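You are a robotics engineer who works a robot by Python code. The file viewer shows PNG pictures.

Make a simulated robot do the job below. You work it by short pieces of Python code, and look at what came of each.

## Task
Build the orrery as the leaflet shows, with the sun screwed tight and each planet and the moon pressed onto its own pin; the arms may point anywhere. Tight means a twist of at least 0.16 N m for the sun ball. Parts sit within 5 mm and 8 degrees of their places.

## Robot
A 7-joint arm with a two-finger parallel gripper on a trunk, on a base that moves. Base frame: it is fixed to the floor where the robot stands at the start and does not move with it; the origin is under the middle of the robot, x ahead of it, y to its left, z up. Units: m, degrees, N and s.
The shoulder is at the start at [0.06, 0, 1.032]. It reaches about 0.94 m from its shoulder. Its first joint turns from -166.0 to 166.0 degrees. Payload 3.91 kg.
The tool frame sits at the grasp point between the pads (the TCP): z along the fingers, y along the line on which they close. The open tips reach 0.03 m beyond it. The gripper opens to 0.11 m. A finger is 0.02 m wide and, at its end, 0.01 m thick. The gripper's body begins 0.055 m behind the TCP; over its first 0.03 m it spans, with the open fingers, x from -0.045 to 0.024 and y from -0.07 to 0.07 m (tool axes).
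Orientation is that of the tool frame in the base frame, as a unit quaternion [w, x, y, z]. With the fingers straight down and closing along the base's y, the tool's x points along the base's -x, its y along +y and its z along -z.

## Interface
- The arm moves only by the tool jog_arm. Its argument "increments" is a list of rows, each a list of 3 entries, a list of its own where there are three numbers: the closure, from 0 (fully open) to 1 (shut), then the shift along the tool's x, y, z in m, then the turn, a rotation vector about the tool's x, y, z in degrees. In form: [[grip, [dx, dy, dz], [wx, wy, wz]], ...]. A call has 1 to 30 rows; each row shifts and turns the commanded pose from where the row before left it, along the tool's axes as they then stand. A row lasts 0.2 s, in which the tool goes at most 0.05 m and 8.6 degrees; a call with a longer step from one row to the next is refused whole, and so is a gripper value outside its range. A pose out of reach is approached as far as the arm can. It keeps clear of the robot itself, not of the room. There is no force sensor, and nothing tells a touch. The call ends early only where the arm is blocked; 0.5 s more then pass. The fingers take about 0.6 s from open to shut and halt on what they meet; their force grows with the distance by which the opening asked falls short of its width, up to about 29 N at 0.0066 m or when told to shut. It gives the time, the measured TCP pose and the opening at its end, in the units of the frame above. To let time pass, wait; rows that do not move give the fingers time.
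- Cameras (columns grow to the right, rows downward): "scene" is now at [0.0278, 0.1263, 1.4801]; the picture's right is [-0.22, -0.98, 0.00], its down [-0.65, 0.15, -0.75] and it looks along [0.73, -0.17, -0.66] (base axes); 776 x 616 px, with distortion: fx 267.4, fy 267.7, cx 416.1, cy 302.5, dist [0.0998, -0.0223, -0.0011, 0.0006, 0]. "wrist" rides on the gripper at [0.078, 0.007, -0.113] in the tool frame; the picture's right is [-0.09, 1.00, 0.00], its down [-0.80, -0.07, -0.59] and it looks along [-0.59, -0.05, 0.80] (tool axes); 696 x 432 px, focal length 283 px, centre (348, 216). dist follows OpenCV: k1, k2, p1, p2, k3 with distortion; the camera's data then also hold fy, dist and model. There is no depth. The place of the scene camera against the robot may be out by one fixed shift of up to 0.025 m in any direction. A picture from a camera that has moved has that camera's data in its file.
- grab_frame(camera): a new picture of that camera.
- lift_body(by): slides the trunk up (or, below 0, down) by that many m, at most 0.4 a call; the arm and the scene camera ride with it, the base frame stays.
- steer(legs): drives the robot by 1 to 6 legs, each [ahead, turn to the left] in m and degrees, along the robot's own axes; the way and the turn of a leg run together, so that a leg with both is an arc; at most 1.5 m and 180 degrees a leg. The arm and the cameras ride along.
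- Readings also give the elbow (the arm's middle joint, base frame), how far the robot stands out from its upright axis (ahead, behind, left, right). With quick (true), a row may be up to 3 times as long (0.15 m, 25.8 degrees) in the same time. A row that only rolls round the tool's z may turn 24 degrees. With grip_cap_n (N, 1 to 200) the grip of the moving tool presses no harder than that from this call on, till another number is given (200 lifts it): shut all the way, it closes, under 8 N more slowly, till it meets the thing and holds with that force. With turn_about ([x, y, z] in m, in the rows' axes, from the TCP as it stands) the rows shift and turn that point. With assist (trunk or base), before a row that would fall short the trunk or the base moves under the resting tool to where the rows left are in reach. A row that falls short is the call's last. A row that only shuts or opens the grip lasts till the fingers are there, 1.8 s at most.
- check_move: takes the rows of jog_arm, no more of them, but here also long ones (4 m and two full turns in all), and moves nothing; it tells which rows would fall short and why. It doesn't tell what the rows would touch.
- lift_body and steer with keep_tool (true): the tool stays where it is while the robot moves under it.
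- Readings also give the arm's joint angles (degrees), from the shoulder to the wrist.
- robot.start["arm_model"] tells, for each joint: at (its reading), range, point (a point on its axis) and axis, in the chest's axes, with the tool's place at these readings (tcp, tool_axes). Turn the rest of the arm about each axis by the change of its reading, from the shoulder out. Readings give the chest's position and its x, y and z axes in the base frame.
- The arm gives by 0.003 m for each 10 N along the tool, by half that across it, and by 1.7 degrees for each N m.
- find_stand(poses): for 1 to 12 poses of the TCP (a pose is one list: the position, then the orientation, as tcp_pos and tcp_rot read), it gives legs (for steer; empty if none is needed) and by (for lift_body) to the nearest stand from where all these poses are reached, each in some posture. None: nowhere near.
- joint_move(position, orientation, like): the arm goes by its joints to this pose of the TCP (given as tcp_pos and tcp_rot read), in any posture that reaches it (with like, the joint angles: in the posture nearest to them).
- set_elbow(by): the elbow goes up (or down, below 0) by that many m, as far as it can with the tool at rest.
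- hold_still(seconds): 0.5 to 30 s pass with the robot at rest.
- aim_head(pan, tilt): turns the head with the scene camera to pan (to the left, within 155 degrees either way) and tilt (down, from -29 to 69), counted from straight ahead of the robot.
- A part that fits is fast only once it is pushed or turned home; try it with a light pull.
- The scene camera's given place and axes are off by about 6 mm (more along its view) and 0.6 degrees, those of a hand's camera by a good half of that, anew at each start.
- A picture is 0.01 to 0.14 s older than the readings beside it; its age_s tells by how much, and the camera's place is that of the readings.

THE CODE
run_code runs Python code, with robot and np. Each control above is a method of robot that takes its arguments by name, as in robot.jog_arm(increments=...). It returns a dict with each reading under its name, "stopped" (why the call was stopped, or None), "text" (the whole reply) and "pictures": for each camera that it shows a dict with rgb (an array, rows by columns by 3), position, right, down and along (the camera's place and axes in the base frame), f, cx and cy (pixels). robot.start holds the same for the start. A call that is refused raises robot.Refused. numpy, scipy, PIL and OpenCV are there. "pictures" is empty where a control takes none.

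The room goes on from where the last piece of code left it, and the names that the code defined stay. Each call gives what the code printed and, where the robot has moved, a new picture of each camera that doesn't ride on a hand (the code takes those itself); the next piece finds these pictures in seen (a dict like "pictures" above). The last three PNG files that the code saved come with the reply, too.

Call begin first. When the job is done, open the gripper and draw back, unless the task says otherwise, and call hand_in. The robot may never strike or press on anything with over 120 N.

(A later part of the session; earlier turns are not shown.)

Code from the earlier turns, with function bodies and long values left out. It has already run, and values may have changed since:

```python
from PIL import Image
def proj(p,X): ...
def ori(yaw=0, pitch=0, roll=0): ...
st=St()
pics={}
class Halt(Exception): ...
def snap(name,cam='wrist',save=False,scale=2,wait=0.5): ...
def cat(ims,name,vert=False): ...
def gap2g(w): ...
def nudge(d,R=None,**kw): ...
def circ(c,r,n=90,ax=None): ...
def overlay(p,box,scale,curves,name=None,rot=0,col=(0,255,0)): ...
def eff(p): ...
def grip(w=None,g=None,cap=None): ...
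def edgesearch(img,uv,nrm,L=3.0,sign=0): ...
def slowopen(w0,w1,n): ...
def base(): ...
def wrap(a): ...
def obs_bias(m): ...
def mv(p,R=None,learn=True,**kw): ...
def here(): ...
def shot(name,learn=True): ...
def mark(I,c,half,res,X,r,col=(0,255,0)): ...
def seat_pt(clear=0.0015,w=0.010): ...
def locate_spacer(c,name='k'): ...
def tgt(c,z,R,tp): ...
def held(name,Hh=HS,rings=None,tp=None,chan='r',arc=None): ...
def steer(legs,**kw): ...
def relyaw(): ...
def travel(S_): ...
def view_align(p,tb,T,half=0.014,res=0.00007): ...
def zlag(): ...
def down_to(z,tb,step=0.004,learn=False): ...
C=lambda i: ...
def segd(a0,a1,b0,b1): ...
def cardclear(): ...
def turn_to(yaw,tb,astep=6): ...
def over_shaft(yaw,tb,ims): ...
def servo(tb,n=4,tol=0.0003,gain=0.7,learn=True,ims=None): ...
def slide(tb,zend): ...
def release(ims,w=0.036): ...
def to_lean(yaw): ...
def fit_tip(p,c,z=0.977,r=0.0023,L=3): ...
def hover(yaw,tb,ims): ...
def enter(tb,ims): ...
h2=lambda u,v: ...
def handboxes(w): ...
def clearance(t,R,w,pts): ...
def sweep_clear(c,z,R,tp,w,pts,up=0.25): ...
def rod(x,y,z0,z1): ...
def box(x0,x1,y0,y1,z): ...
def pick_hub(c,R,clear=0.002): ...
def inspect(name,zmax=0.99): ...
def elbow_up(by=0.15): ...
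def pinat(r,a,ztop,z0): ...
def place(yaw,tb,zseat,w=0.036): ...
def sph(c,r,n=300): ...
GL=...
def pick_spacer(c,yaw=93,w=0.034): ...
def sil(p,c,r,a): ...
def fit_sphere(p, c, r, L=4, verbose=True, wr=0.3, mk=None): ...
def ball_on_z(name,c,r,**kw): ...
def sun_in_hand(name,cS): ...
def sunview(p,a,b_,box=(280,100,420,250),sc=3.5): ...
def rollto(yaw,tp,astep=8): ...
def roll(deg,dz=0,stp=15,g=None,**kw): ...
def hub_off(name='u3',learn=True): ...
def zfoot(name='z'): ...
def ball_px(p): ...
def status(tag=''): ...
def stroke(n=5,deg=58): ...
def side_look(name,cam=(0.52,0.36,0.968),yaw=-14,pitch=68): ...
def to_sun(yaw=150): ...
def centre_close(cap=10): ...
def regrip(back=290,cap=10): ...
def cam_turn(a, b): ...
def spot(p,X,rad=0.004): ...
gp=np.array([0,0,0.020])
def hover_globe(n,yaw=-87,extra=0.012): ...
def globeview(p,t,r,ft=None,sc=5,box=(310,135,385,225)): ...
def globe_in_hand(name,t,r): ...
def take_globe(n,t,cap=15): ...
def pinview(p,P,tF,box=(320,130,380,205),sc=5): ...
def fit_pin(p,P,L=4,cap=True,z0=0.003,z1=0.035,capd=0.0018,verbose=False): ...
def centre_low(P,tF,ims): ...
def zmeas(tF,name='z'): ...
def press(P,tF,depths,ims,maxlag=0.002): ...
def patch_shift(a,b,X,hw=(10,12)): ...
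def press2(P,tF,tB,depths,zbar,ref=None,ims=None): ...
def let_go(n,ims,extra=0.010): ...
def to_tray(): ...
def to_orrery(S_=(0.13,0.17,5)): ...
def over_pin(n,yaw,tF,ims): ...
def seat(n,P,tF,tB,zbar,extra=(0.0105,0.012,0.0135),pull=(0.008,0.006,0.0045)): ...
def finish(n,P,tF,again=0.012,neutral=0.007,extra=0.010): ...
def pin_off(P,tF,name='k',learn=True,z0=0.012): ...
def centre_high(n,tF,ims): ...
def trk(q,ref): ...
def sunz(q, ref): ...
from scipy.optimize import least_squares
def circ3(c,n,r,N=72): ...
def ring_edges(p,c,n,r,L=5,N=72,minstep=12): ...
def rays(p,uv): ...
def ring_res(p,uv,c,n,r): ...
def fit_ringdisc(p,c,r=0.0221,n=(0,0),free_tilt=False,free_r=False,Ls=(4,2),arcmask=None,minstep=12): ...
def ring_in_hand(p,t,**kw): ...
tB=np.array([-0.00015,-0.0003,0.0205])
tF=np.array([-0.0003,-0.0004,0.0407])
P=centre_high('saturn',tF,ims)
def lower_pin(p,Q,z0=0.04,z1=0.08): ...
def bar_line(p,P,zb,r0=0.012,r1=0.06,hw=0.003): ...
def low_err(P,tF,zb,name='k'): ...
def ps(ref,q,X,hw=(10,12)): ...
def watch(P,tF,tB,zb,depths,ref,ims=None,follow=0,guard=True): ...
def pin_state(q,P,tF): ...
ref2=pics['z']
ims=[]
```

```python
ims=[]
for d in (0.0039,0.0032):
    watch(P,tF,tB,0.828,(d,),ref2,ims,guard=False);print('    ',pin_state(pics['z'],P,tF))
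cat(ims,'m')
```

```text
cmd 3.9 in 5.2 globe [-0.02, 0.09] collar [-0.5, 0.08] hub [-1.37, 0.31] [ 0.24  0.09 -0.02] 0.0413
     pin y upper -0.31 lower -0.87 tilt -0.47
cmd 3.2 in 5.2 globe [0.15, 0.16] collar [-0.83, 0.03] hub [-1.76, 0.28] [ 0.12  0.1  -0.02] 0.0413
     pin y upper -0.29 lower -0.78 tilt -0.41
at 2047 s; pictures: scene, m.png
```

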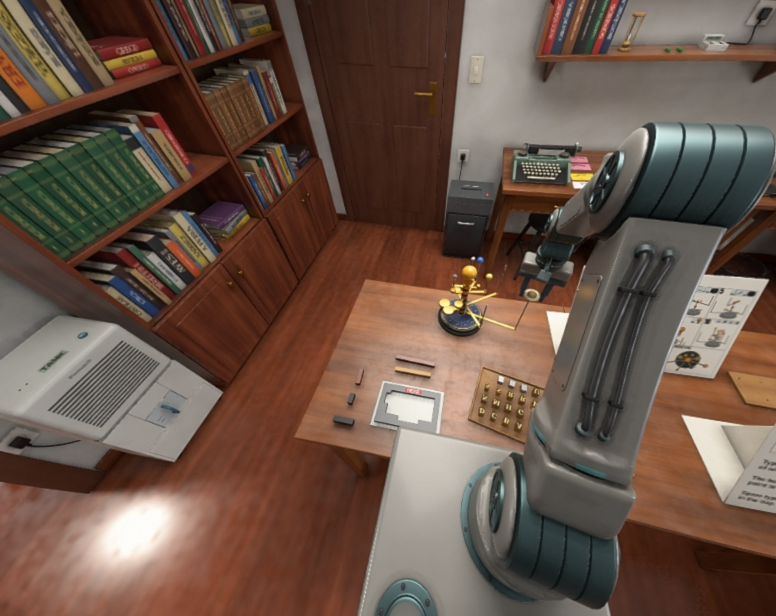

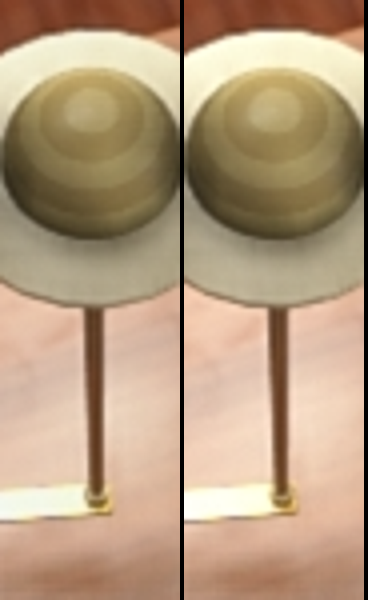

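```python
for d in (0.006,0.0085,0.0075):
    watch(P,tF,tB,0.828,(d,),ref2,None,guard=False);print('    ',pin_state(pics['z'],P,tF))
slowopen(0.042,0.062,4);a_=snap('k');print(pin_state(a_,P,tF))
e=eff(a_);X,n_,r_,rs,N=fit_ringdisc(e,e['tcp']+e['tR']@np.array([0,0,0.02024]),0.022,free_tilt=True,free_r=True);print(X,np.degrees(n_),r_,rs)
nudge([0,0,0.03],step=0.008);b_=shot('k');nudge([0,0,0.07],step=0.02);c_=shot('k')
cat([overlay(q,(270,50,430,240),3,[],None,180) for q in (a_,b_,c_)],'m')
```

```text
cmd 6.0 in 6.5 globe [0.51, 0.14] collar [-0.28, 0.46] hub [-0.89, -0.21] [ 0.01  0.11 -0.02] 0.0413
     pin y upper -0.14 lower -0.49 tilt -0.29
cmd 8.5 in 7.8 globe [0.0, 0.11] collar [0.09, 0.05] hub [0.02, 0.05] [-0.01 -0.11  0.1 ] 0.0415
     pin y upper 0.09 lower 0.47 tilt 0.32
cmd 7.5 in 6.4 globe [-0.06, 0.14] collar [0.17, 0.04] hub [-0.1, -0.12] [-0.11  0.01 -0.02] 0.0411
     pin y upper 0.06 lower 0.45 tilt 0.32
gap 0.0623
pin y upper -0.02 lower -0.19 tilt -0.14
[0.7102 0.1207 1.0005] [-1.5203  0.112 ] 0.021892400099875135 0.07128989739004811
at 2056 s; pictures: scene, m.png
```

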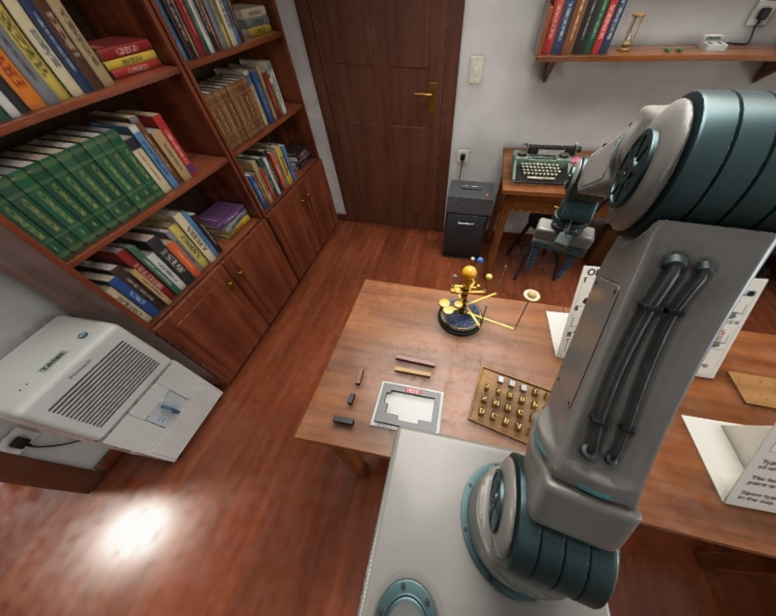

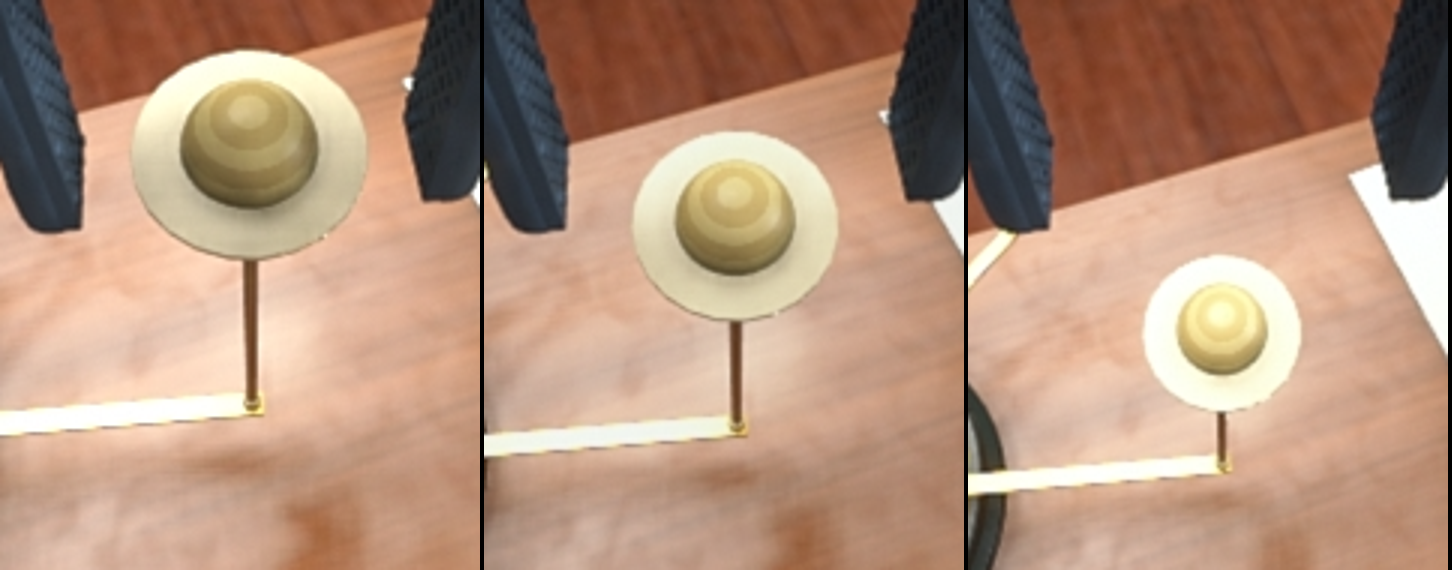

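```python
to_tray()
c,r=GL['jupiter'];c=np.array(c);R=ori(-87,0)
mv(c+[0,0,0.33]-R@gp,R,g=gap2g(2*r+0.014),astep=8);print(cardclear())
mv(c+[0,0,0.12]-R@gp,R)
if abs(st.last['joint angles'][2])>22: elbow_up()
print(cardclear(),base(),st.last['joint angles'])
p=shot('k');Image.fromarray(p['rgb']).rotate(180).resize((1392,864),Image.BICUBIC).save('m.png');JV=[p]
mv(c+[0,0,0.05]-R@gp,R);p,c1=ball_on_z('k',c,r,verbose=True);print(c1,cardclear());JV.append(p)
u,v=proj(p,c1)[0].astype(int);overlay(p,(u-45,v-45,u+45,v+45),8,[circ3(c1,p['position']-c1,r,36),circ(c1-[0,0,r+0.0072],0.004,12)],'m2',180)
```

```text
base [0.1177, -0.4987, -19.2] gap 0.0623 q [-6.1, 10.7, -7.0, 104.3, 1.5, 65.1, 64.8]
0.209
0.172 (array([ 0.1177, -0.4987]), -19.2) [-6.3, 47.6, -5.5, 87.6, 5.9, 45.4, 66.4]
sph d [ 0.38  0.13 -0.47] n 60 res 0.45
[ 0.7352 -0.6834  0.815 ] 0.159
at 2078 s; pictures: scene, m.png, m2.png
```

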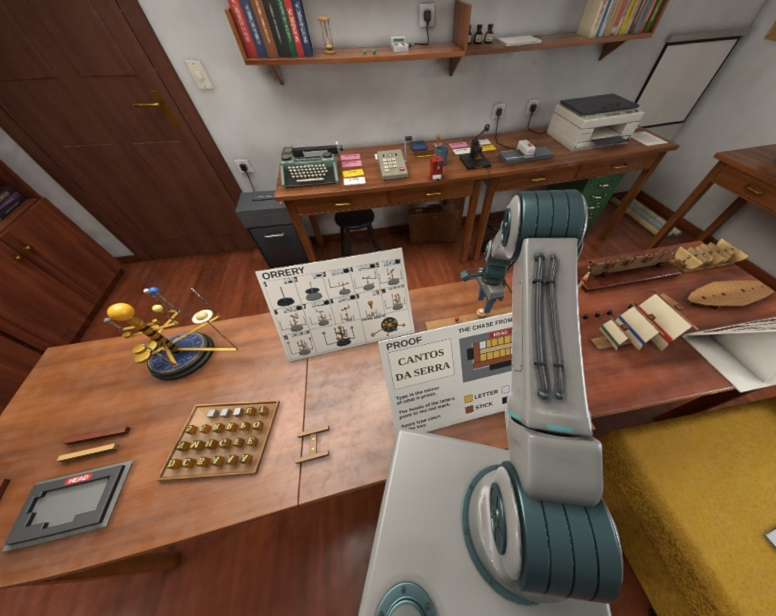

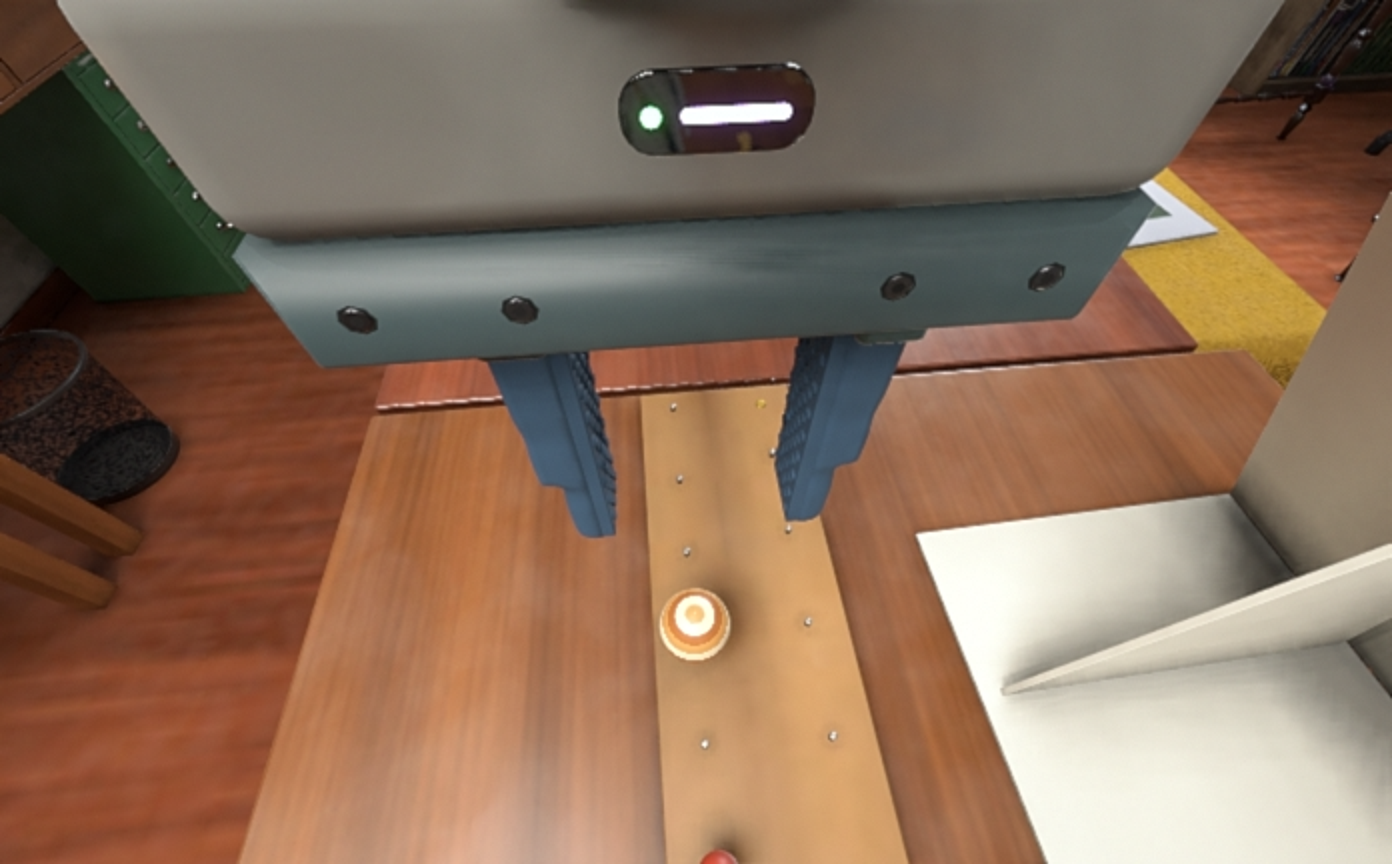

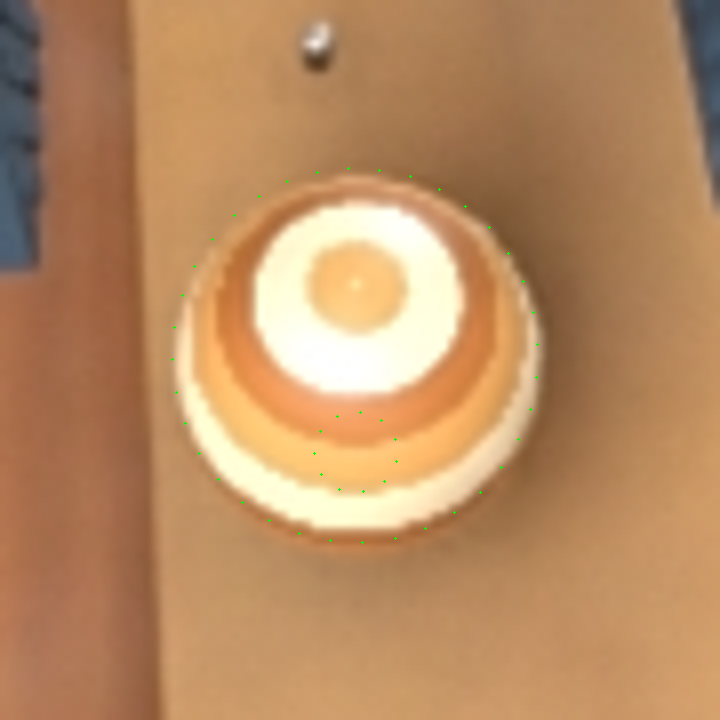

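```python
def band_pts(c,n,r,th,az):
    n=np.r_[n,1.];n/=np.linalg.norm(n);a=np.cross([0,1,0],n);a/=np.linalg.norm(a);b=np.cross(n,a)
    u=np.outer(np.cos(az),a)+np.outer(np.sin(az),b);N=np.cos(th)[:,None]*n+np.sin(th)[:,None]*u;T=-np.sin(th)[:,None]*n+np.cos(th)[:,None]*u
    return c+r*N,N,T
def fit_bands(p,c,r,ths,n=(0,0),tilt=False,freeth=False,Ls=(2.5,1.5,1.0),freez=False):
    K=len(ths);az=np.tile(np.linspace(0,2*np.pi,48,endpoint=False),K);ki=np.repeat(np.arange(K),48)
    x=np.r_[c,n,np.radians(ths)];img=p['rgb'].astype(np.float32)
    idx=[0,1]+([2] if freez else [])+([3,4] if tilt else [])+(list(range(5,5+K)) if freeth else [])
    sc=np.r_[[.001]*3,[.05]*(2+K)]
    for L in Ls:
        X,N,T=band_pts(x[:3],x[3:5],r,x[5:][ki],az);v=p['position']-X;v/=np.linalg.norm(v,axis=1)[:,None];vis=(N*v).sum(1)>0.45
        uv=proj(p,X);tg=proj(p,band_pts(x[:3],x[3:5],r,x[5:][ki],az+0.01)[0])-uv;nr=np.c_[tg[:,1],-tg[:,0]];nr/=np.linalg.norm(nr,axis=1)[:,None]
        o,w=edgesearch(img,uv,nr,L,0);ok=vis&(w>4);tt=uv+o[:,None]*nr
        def f(y):
            z=x.copy();z[idx]=y;return ((proj(p,band_pts(z[:3],z[3:5],r,z[5:][ki],az)[0])-tt)*nr).sum(1)[ok]
        s=least_squares(f,x[idx],loss='cauchy',f_scale=0.3,x_scale=sc[idx]);x[idx]=s.x
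    return x[:3],x[3:5],np.degrees(x[5:]),np.median(abs(s.fun)),ok.sum()
def bandview(p,c,n,r,ths,sc=6,hw=40):
    az=np.tile(np.linspace(0,2*np.pi,24,endpoint=False),len(ths));X,N,T=band_pts(c,n,r,np.repeat(np.radians(ths),24),az);vis=(N*(p['position']-X)).sum(1)>0
    u,v=proj(p,c)[0].astype(int);return overlay(p,(u-hw,v-hw,u+hw,v+hw),sc,[X[vis],circ3(c,p['position']-c,r,30)],None,180)
res=fit_bands(p,c1,r,[14,32,50,68,86],freeth=True,Ls=(3,2,1.5,1));print(res);THJ=res[2];c1=res[0]
ims=[bandview(p,c1,res[1],r,THJ)]
for dz in (0.025,0.008,0):
    mv(c1+[0,0,dz]-R@gp,step=0.01 if dz>0.01 else 0.004);p=shot('k');res=fit_bands(p,c1,r,THJ,freeth=True);c1=res[0];print(res,cardclear())
THJ=res[2]
for i in range(5):
    t=p['tR'].T@(c1-p['tcp']);e=t-[0,-0.0003,gp[2]]
    if abs(e[1])<0.0004 and abs(e[0])<0.0007 or i==4: break
    nudge(st.R@[e[0]*0.6,e[1]*0.7,0]);p=shot('k');c1=fit_bands(p,c1,r,THJ)[0]
print(t*1e3,fit_bands(p,c1,r,THJ,tilt=True))
ims.append(bandview(p,c1,(0,0),r,THJ));cat(ims,'m')
```

```text
(array([ 0.7351, -0.6824,  0.815 ]), array([0., 0.]), array([14.8848, 32.7042, 47.1801, 63.1262, 86.    ]), np.float64(0.08337280424273774), np.int64(146))
(array([ 0.7358, -0.6828,  0.815 ]), array([0., 0.]), array([15.2525, 32.7223, 47.4117, 63.4992, 86.    ]), np.float64(0.08170739989820452), np.int64(137)) 0.147
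(array([ 0.7354, -0.6828,  0.815 ]), array([0., 0.]), array([15.2519, 32.3297, 47.0673, 63.0887, 80.069 ]), np.float64(0.07851155326104166), np.int64(143)) 0.137
(array([ 0.7355, -0.6829,  0.815 ]), array([0., 0.]), array([15.254 , 32.2955, 46.9621, 63.0239, 80.1486]), np.float64(0.06892101144219562), np.int64(140)) 0.134
[ 0.5302 -0.8489 20.2889] (array([ 0.7352, -0.6827,  0.815 ]), array([-0.0024, -0.0028]), array([15.254 , 32.2955, 46.9621, 63.0239, 80.1486]), np.float64(0.07598967106500386), np.int64(141))
at 2087 s; pictures: scene, m.png
```

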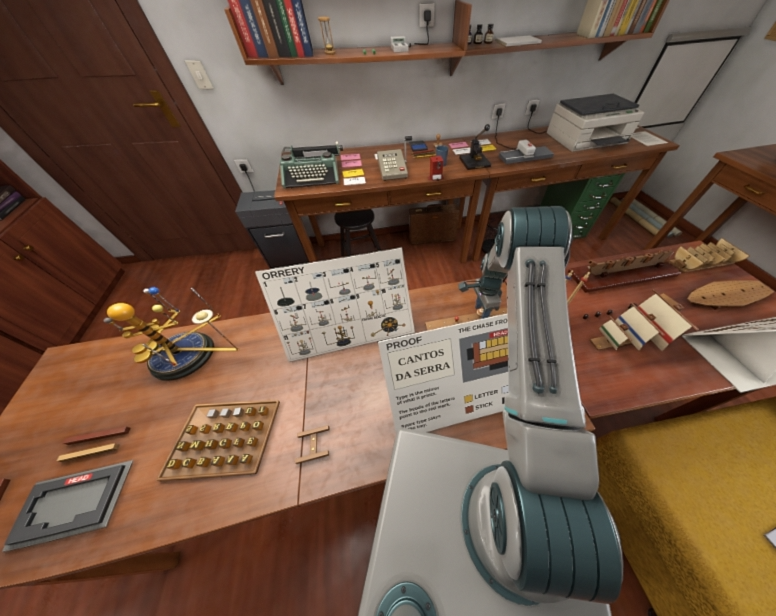

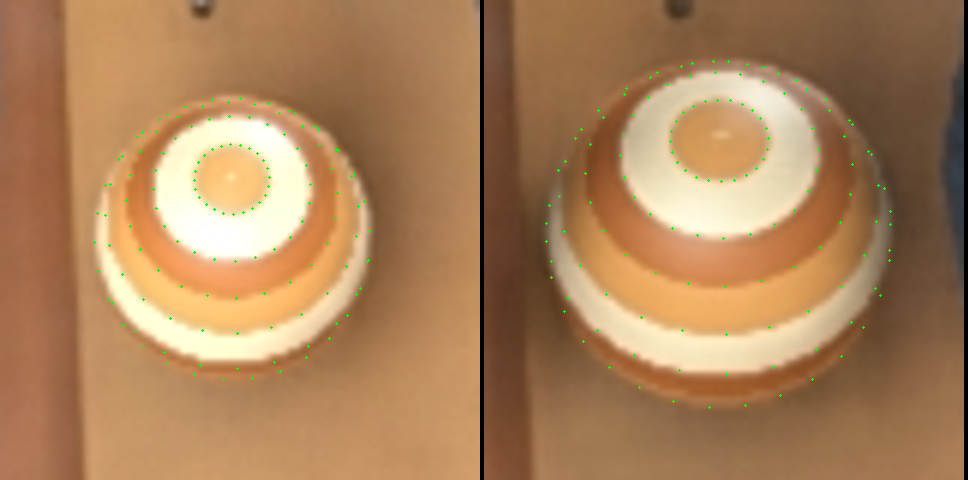

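```python
def jup_in_hand(p,t):
    X=p['tcp']+p['tR']@t;X,n_,_,rs,N=fit_bands(p,X,0.016,THJ,tilt=True);nt=-p['tR'].T@np.r_[n_,1];nt/=np.linalg.norm(nt)
    a=p['tR'].T@(X-p['tcp']);ft=a+nt*0.0232;print('ball',np.round(a*1e3,2),'axis',np.round(np.degrees(nt[:2]),2),'foot',np.round(ft*1e3,2),round(rs,3),N);return a,ft,bandview(p,X,n_,0.016,THJ,5)
grip(g=1,cap=15);p=shot('k1');a,ft,i1=jup_in_hand(p,t)
mv(here()+[0,0,0.010],step=0.003);mv(here()+[0,0,0.025],step=0.01);p=shot('k2');a,ft,i2=jup_in_hand(p,a)
cat([i1,i2,overlay(p,(280,100,420,250),3,[],None,180)],'m');tB,tF=a,ft
```

```text
gap 0.0292
ball [ 0.68 -0.25 20.29] axis [-0.36 -0.12] foot [ 0.53 -0.29 43.49] 0.075 141
ball [ 0.7  -0.22 20.29] axis [-0.3  -0.05] foot [ 0.57 -0.24 43.49] 0.072 141
at 2092 s; pictures: scene, m.png
```

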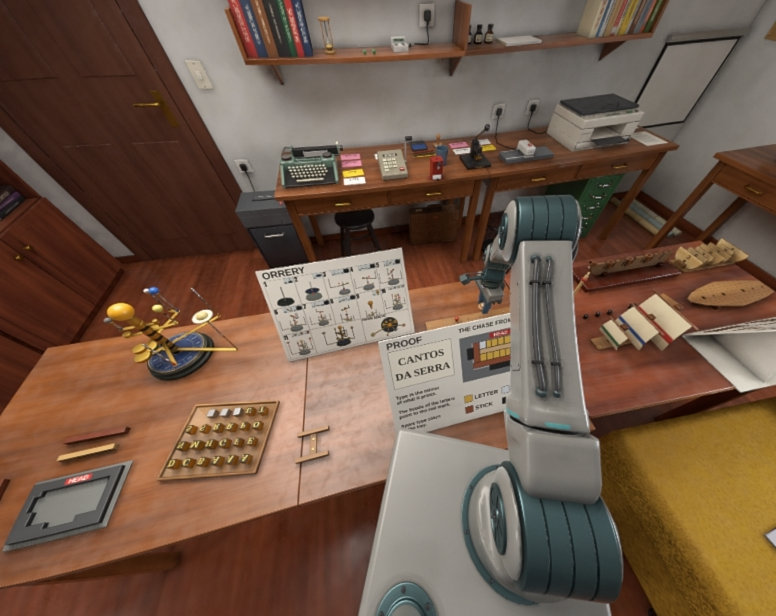

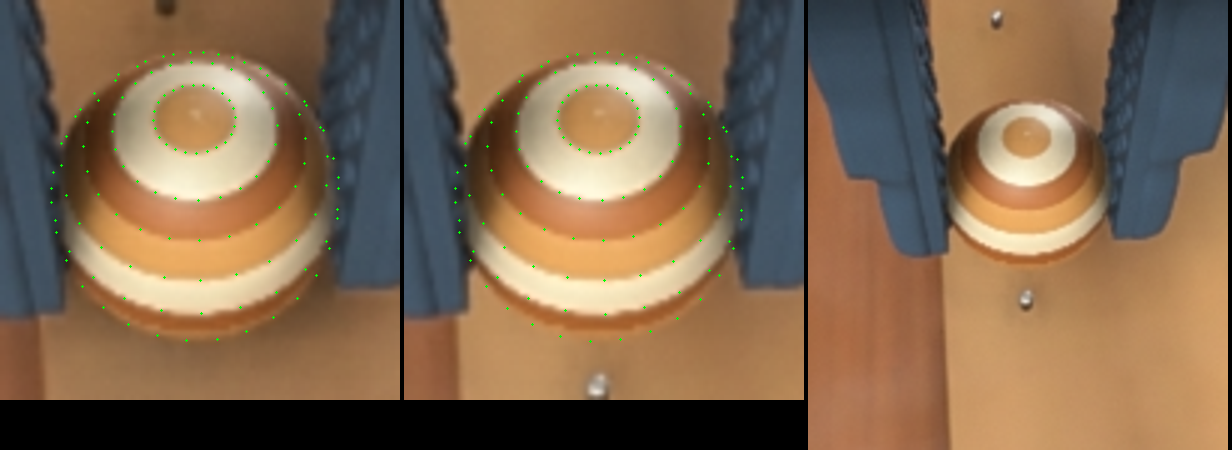

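```python
to_orrery();ims=[]
over_pin('jupiter',40,tF,ims);a,ft,i2=jup_in_hand(shot('k'),tB);tB,tF=a,ft
P=centre_high('jupiter',tF,ims);print(st.last['joint angles'])
ims.append(overlay('k',(200,30,500,260),2.2,[],None,180));cat(ims,'m')
```

```text
base [0.1381, 0.1667, 5.5] gap 0.0292 q [-7.6, 10.1, -8.5, 105.5, 1.7, 64.8, 66.4]
pin [0.8341 0.1945 0.988 ] [0.8334 0.1939 0.988 ] 125.83625793457031
ball [ 0.63 -0.19 20.29] axis [-0.54  0.04] foot [ 0.41 -0.17 43.49] 0.073 139
high [[-0.9, -1.73], [-0.38, -0.27]] [0.8338 0.1942 0.988 ] 133
[8.1, 46.9, 8.4, 70.2, -6.7, 63.6, -33.9]
at 2117 s; pictures: scene, m.png
```

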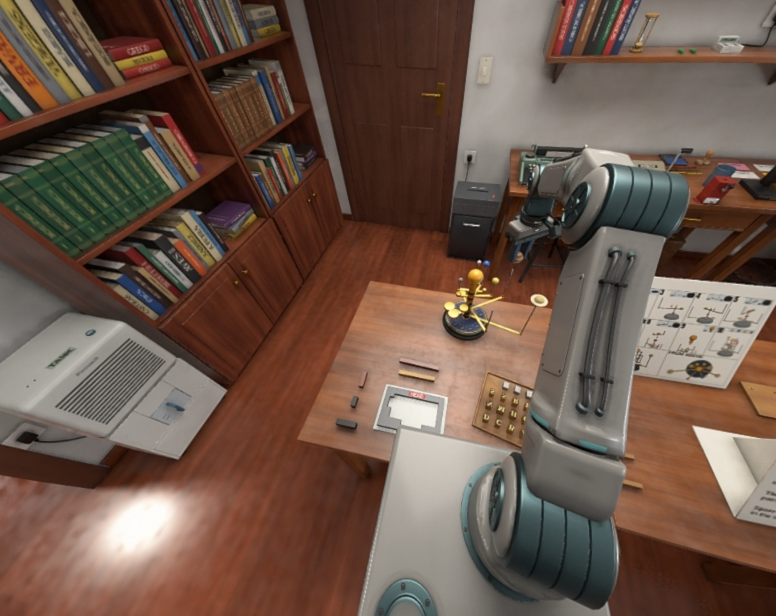

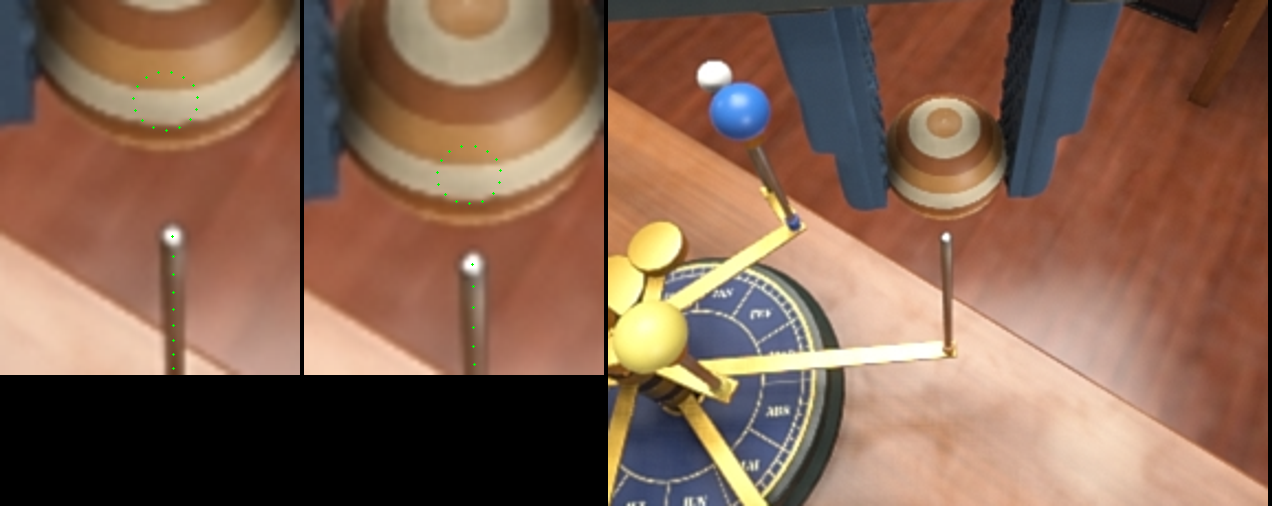

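```python
def pin_state(q,P,tF,za=(0.028,0.055),zb=(0.09,0.12)):
    e=eff(q);F=e['tcp']+e['tR']@tF;Q=np.array([F[0],F[1],P[2]])
    A=fit_pin(e,Q,L=4,cap=False,z0=za[0],z1=za[1]);B=fit_pin(e,Q,L=6,cap=False,z0=zb[0],z1=zb[1])
    ya,yb=(e['tR'].T@(A-Q))[1],(e['tR'].T@(B-Q))[1];return 'pin y upper %.2f lower %.2f tilt %.2f'%(ya*1e3,yb*1e3,np.degrees((yb-ya)/(np.mean(zb)-np.mean(za))))
print(pin_state(pics['k'],P,tF))
down_to(P[2]+0.002,tF,0.003);Z1=0.05;log=[]
for i in range(6):
    p,ey,F=pin_off(P,tF,z0=0.018);log.append(round(float(ey)*1e3,2))
    if abs(ey)<0.0003 or i==5: break
    nudge(st.R@[0,ey*0.7,0])
print('low',log,'foot-pin',np.round(p['tR'].T@(F-P)*1e3,2));Z1=0.035
if abs(ey)>0.0007 or abs((p['tR'].T@(F-P))[0])>0.001: raise Halt('off')
snap('z');ref=pics['z'];ims=[]
try:
    for d in (0.0,0.0015,0.003,0.0045,0.006,0.0075):
        watch(P,tF,tB,0.853,(d,),ref,ims);print('    ',pin_state(pics['z'],P,tF))
finally: cat(ims,'m')
```

```text
pin y upper -0.60 lower -0.52 tilt 0.08
low [-0.51, -0.48, -0.47, 0.44, 0.51, 0.45] foot-pin [ 0.31  0.18 -2.14]
cmd 0.0 in -0.3 globe [-0.04, -0.03] collar [-0.93, 0.28] hub [-0.69, 0.24] [-0.25  0.03  0.12] 0.0292
     pin y upper -0.59 lower -0.73 tilt -0.12
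cmd 1.5 in 1.4 globe [-0.05, 0.01] collar [-0.04, 1.54] hub [0.38, 1.68] [-0.11 -0.04  0.12] 0.0292
     pin y upper -0.37 lower -0.39 tilt -0.02
cmd 3.0 in 2.7 globe [-0.06, 0.0] collar [-0.85, 2.42] hub [0.3, 2.01] [-0.22 -0.08 -0.13] 0.0292
     pin y upper -0.46 lower -0.58 tilt -0.10
cmd 4.5 in 3.8 globe [-0.02, -0.02] collar [-0.55, 2.67] hub [0.74, 2.13] [0.   0.   0.01] 0.0292
     pin y upper -0.52 lower -0.78 tilt -0.23
cmd 6.0 in 6.5 globe [-0.09, 0.03] collar [-0.63, 2.81] hub [1.29, 2.09] [0.   0.   0.01] 0.0292
     pin y upper -0.51 lower -0.60 tilt -0.08
cmd 7.5 in 7.2 globe [-0.08, 0.02] collar [-0.64, 3.34] hub [1.82, 3.11] [0.   0.   0.01] 0.0292
     pin y upper -0.48 lower -0.61 tilt -0.11
at 2131 s; pictures: scene, m.png
```

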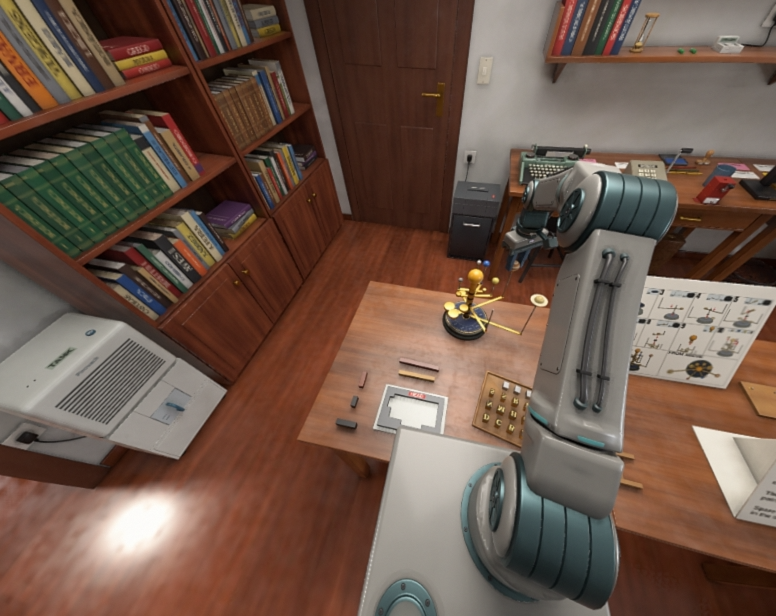

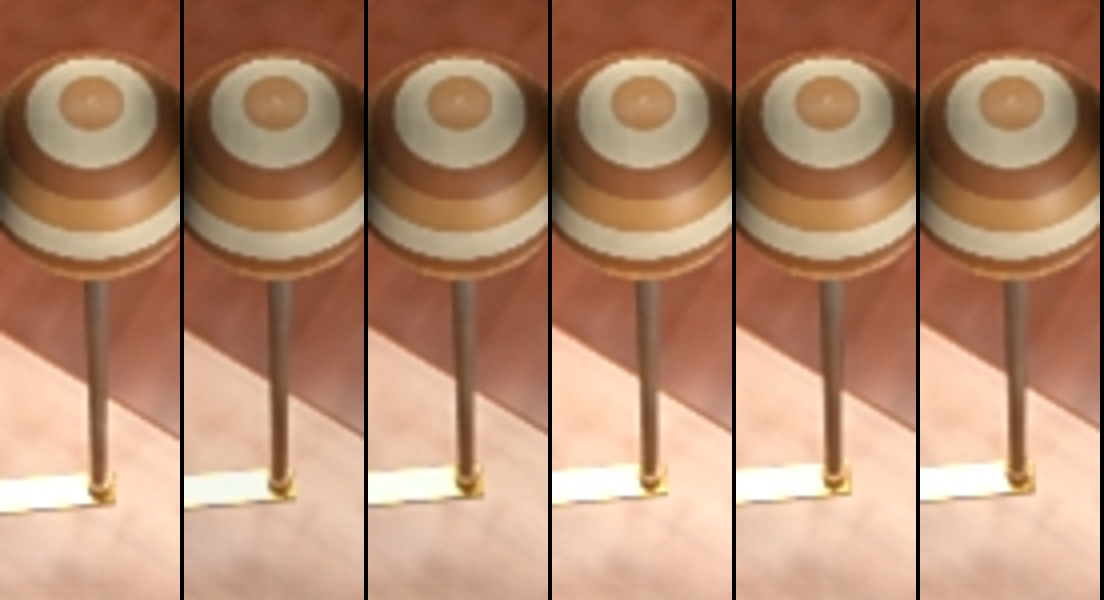

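```python
ims=[];ref2=pics['z']
for d in (0.009,0.0105,0.012,0.013,0.010,0.008,0.0065):
    watch(P,tF,tB,0.853,(d,),ref2,ims);print('    ',pin_state(pics['z'],P,tF))
cat(ims,'m')
```

```text
cmd 9.0 in 8.0 globe [-0.01, 0.07] collar [0.88, -0.0] hub [1.25, 0.08] [0.07 0.15 0.01] 0.0292
     pin y upper -0.31 lower -0.14 tilt 0.15
cmd 10.5 in 9.4 globe [-0.16, 0.21] collar [1.61, -0.16] hub [2.51, 0.27] [ 0.04 -0.11  0.01] 0.0289
     pin y upper 0.09 lower 0.38 tilt 0.27
cmd 12.0 in 9.1 globe [-0.26, 0.31] collar [2.45, 0.24] hub [3.84, 0.08] [ 0.15 -0.07  0.01] 0.0292
     pin y upper 0.24 lower 0.96 tilt 0.66
cmd 13.0 in 10.5 globe [-0.34, 0.43] collar [nan, nan] hub [5.77, -0.34] [0.11 0.04 0.01] 0.029
     pin y upper 0.67 lower 1.76 tilt 0.99
cmd 10.0 in 8.8 globe [-0.31, 0.4] collar [nan, nan] hub [4.54, -0.28] [ 0.25 -0.03  0.01] 0.029
     pin y upper 0.37 lower 1.15 tilt 0.71
cmd 8.0 in 8.5 globe [-0.14, 0.4] collar [2.05, -0.23] hub [2.98, -0.43] [0.32 0.12 0.01] 0.0292
     pin y upper 0.17 lower 0.44 tilt 0.25
cmd 6.5 in 7.0 globe [0.01, 0.26] collar [1.03, 0.6] hub [1.43, -1.0] [-0.04  0.11 -0.13] 0.0292
     pin y upper -0.02 lower -0.09 tilt -0.06
at 2139 s; pictures: scene, m.png
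```

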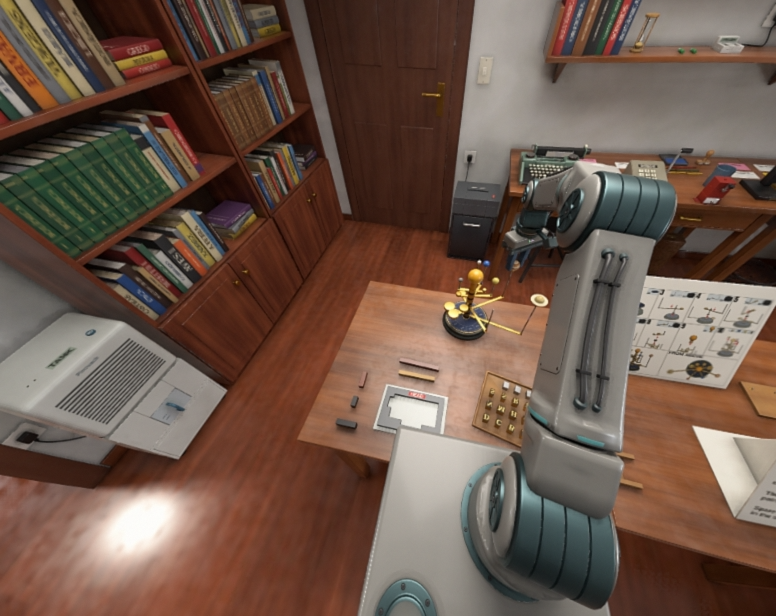

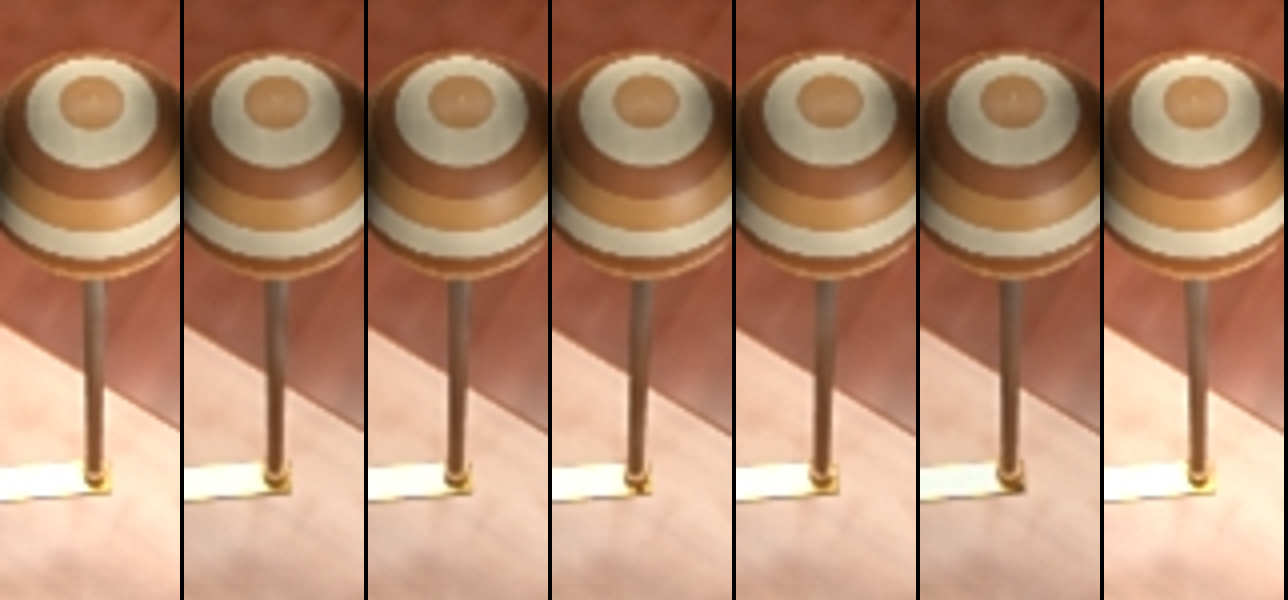

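```python
for d in (0.0055,0.0047,0.004):
    watch(P,tF,tB,0.853,(d,),ref2,None,guard=False);s_=pin_state(pics['z'],P,tF);print('    ',s_)
    if float(s_.split()[-1])<-0.45: break
```

```text
cmd 5.5 in 6.4 globe [0.04, 0.25] collar [0.89, -0.17] hub [1.46, -0.81] [ 0.07  0.15 -0.13] 0.0292
     pin y upper -0.09 lower -0.25 tilt -0.15
cmd 4.7 in 5.8 globe [0.19, 0.2] collar [0.28, -0.13] hub [0.85, -0.99] [ 0.22  0.08 -0.13] 0.0294
     pin y upper -0.43 lower -0.88 tilt -0.40
cmd 4.0 in 5.8 globe [0.19, 0.19] collar [0.21, -0.21] hub [0.84, -1.02] [ 0.11  0.04 -0.13] 0.0294
     pin y upper -0.39 lower -0.77 tilt -0.34
at 2142 s; pictures: scene
```

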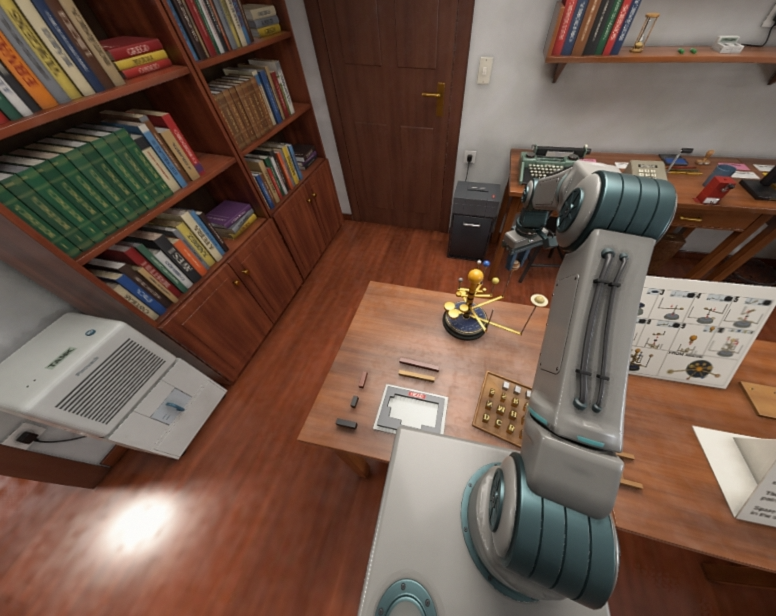

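```python
for d in (0.0034,0.0055,0.0075):
    watch(P,tF,tB,0.853,(d,),ref2,None,guard=False);s_=pin_state(pics['z'],P,tF);print('    ',s_)
```

```text
cmd 3.4 in 5.4 globe [0.27, 0.1] collar [-0.35, 0.38] hub [0.07, -0.6] [ 0.11  0.04 -0.13] 0.0294
     pin y upper -0.53 lower -1.20 tilt -0.60
cmd 5.5 in 6.5 globe [0.22, 0.15] collar [-0.15, 0.25] hub [0.45, -0.65] [-0.15  0.07 -0.13] 0.0294
     pin y upper -0.46 lower -0.68 tilt -0.20
cmd 7.5 in 7.5 globe [0.14, 0.19] collar [0.39, 0.33] hub [1.1, -0.63] [-0.22 -0.08  0.01] 0.0294
     pin y upper -0.23 lower -0.16 tilt 0.06
at 2145 s; pictures: scene
```

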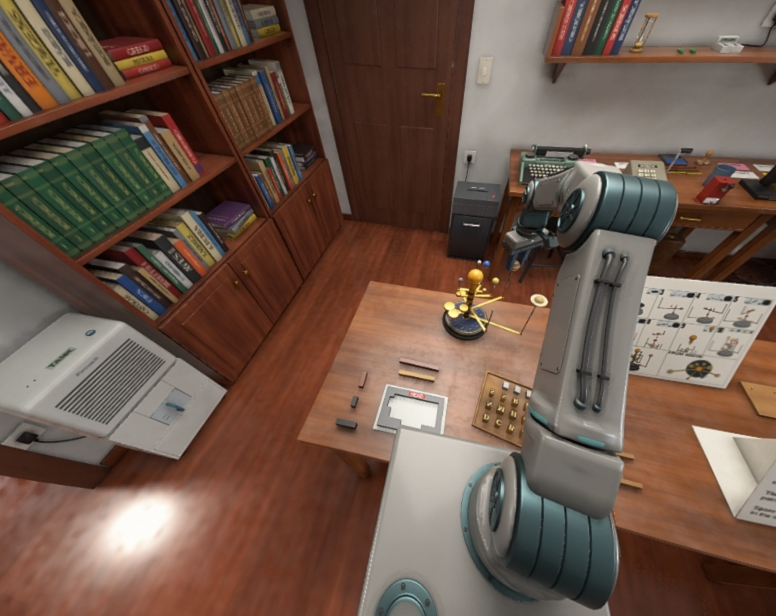

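```python
ims=[];let_go('jupiter',ims,0.014);cat(ims,'m2')
to_tray()
p,c,t=hover_globe('mars',yaw=-87,extra=0.012)
u,v=proj(p,c)[0].astype(int);overlay(p,(u-60,v-60,u+60,v+60),6,[circ3(c,p['position']-c,0.008,24),circ(c-[0,0,0.008+0.0072],0.004,12)],'m',180)
```

```text
gap 0.046
base [0.1394, -0.4795, -20.7] gap 0.046 q [-0.8, 9.9, -0.9, 105.8, 0.0, 64.4, 67.1]
[ 0.731  -0.5933  0.8064] 0.161
[ 0.7297 -0.5935  0.8064] tool [-0.1904 -0.3669 19.8622] 0.139
at 2180 s; pictures: scene, m2.png, m.png
```

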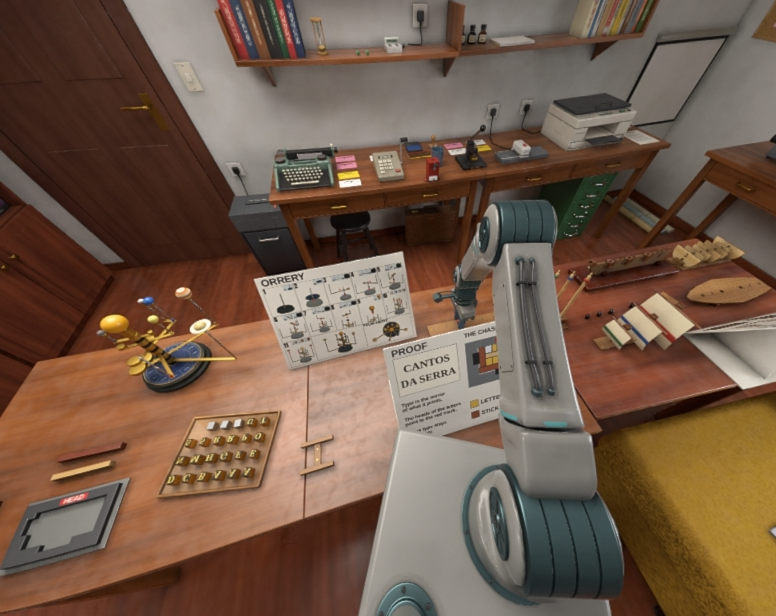

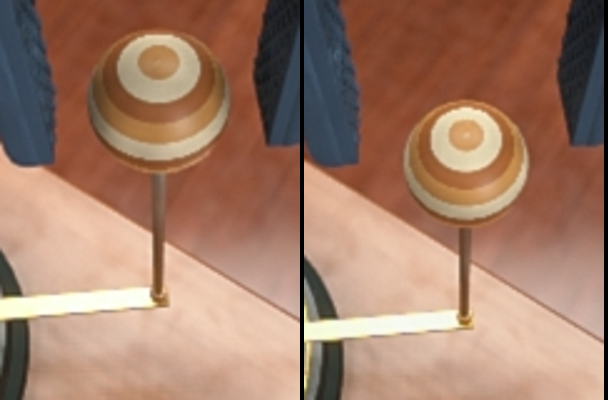

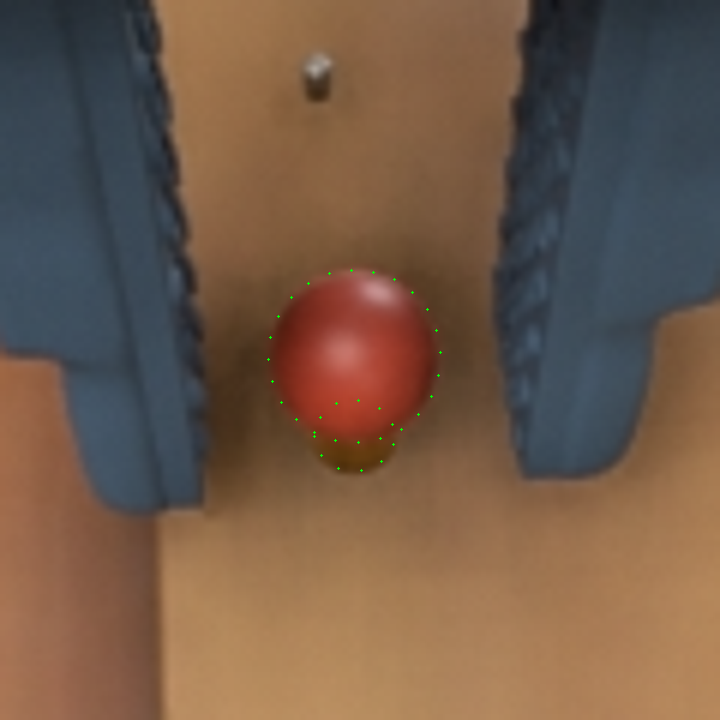

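```python
tB,tF=take_globe('mars',t,cap=15)
```

```text
gap 0.0141
ball [-0.36 -0.39 19.86] foot [-0.44 -0.2  35.06]
at 2184 s; pictures: scene, m.png
```

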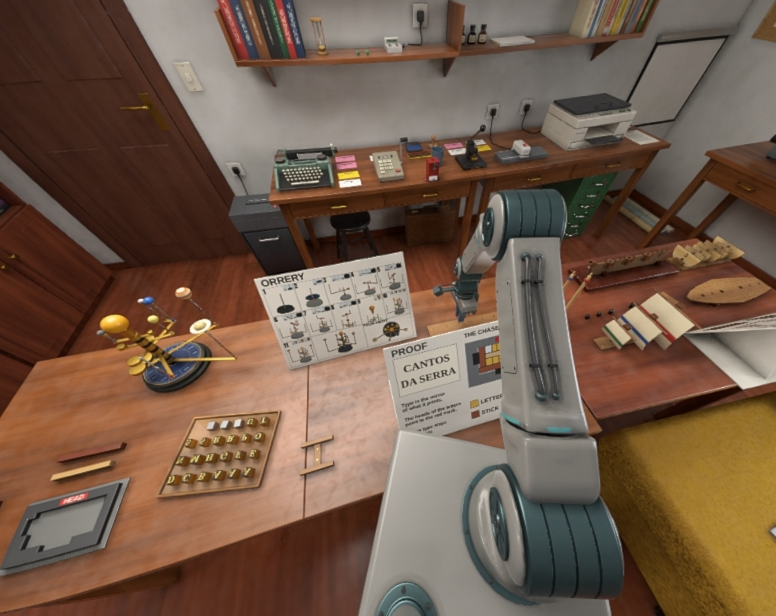

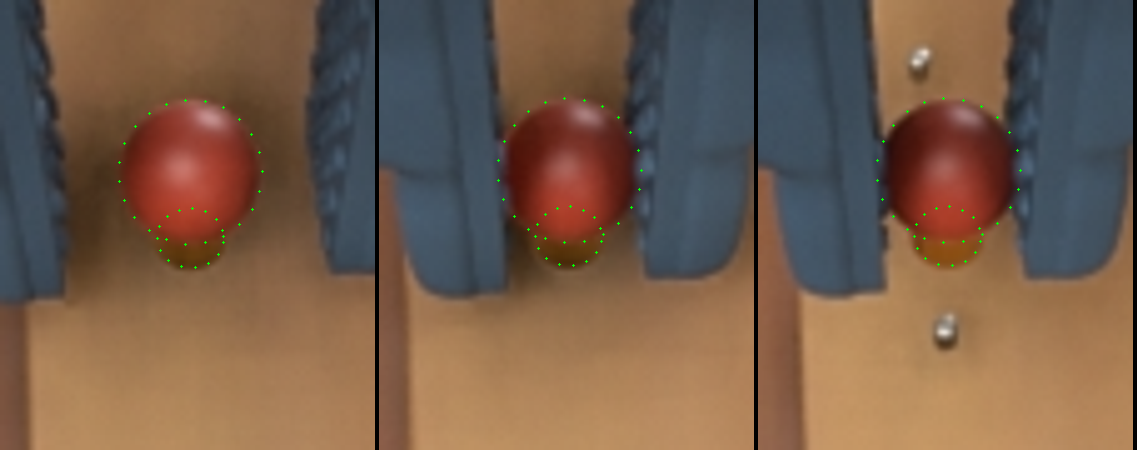

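```python
to_orrery();ims=[]
over_pin('mars',-54,tF,ims);P=centre_high('mars',tF,ims);centre_low(P,tF,ims);print(st.last['joint angles'])
ims.append(overlay('k',(200,30,500,260),1.8,[],None,180));cat(ims,'m')
```

```text
base [0.129, 0.1568, 4.0] gap 0.0141 q [-1.4, 10.7, -1.6, 104.9, 0.1, 64.5, 66.4]
pin [0.6539 0.2376 0.9876] [0.6539 0.2376 0.9876] 96.18836975097656
high [[0.06, -0.17]] [0.6537 0.2373 0.9876] 99
low [np.float64(0.83), np.float64(0.79), np.float64(-0.48), np.float64(-0.51), np.float64(-0.25)] foot-pin [-0.18  0.08 -2.15]
[-4.7, 28.5, 0.6, 110.8, -0.4, 40.6, 63.7]
at 2212 s; pictures: scene, m.png
```

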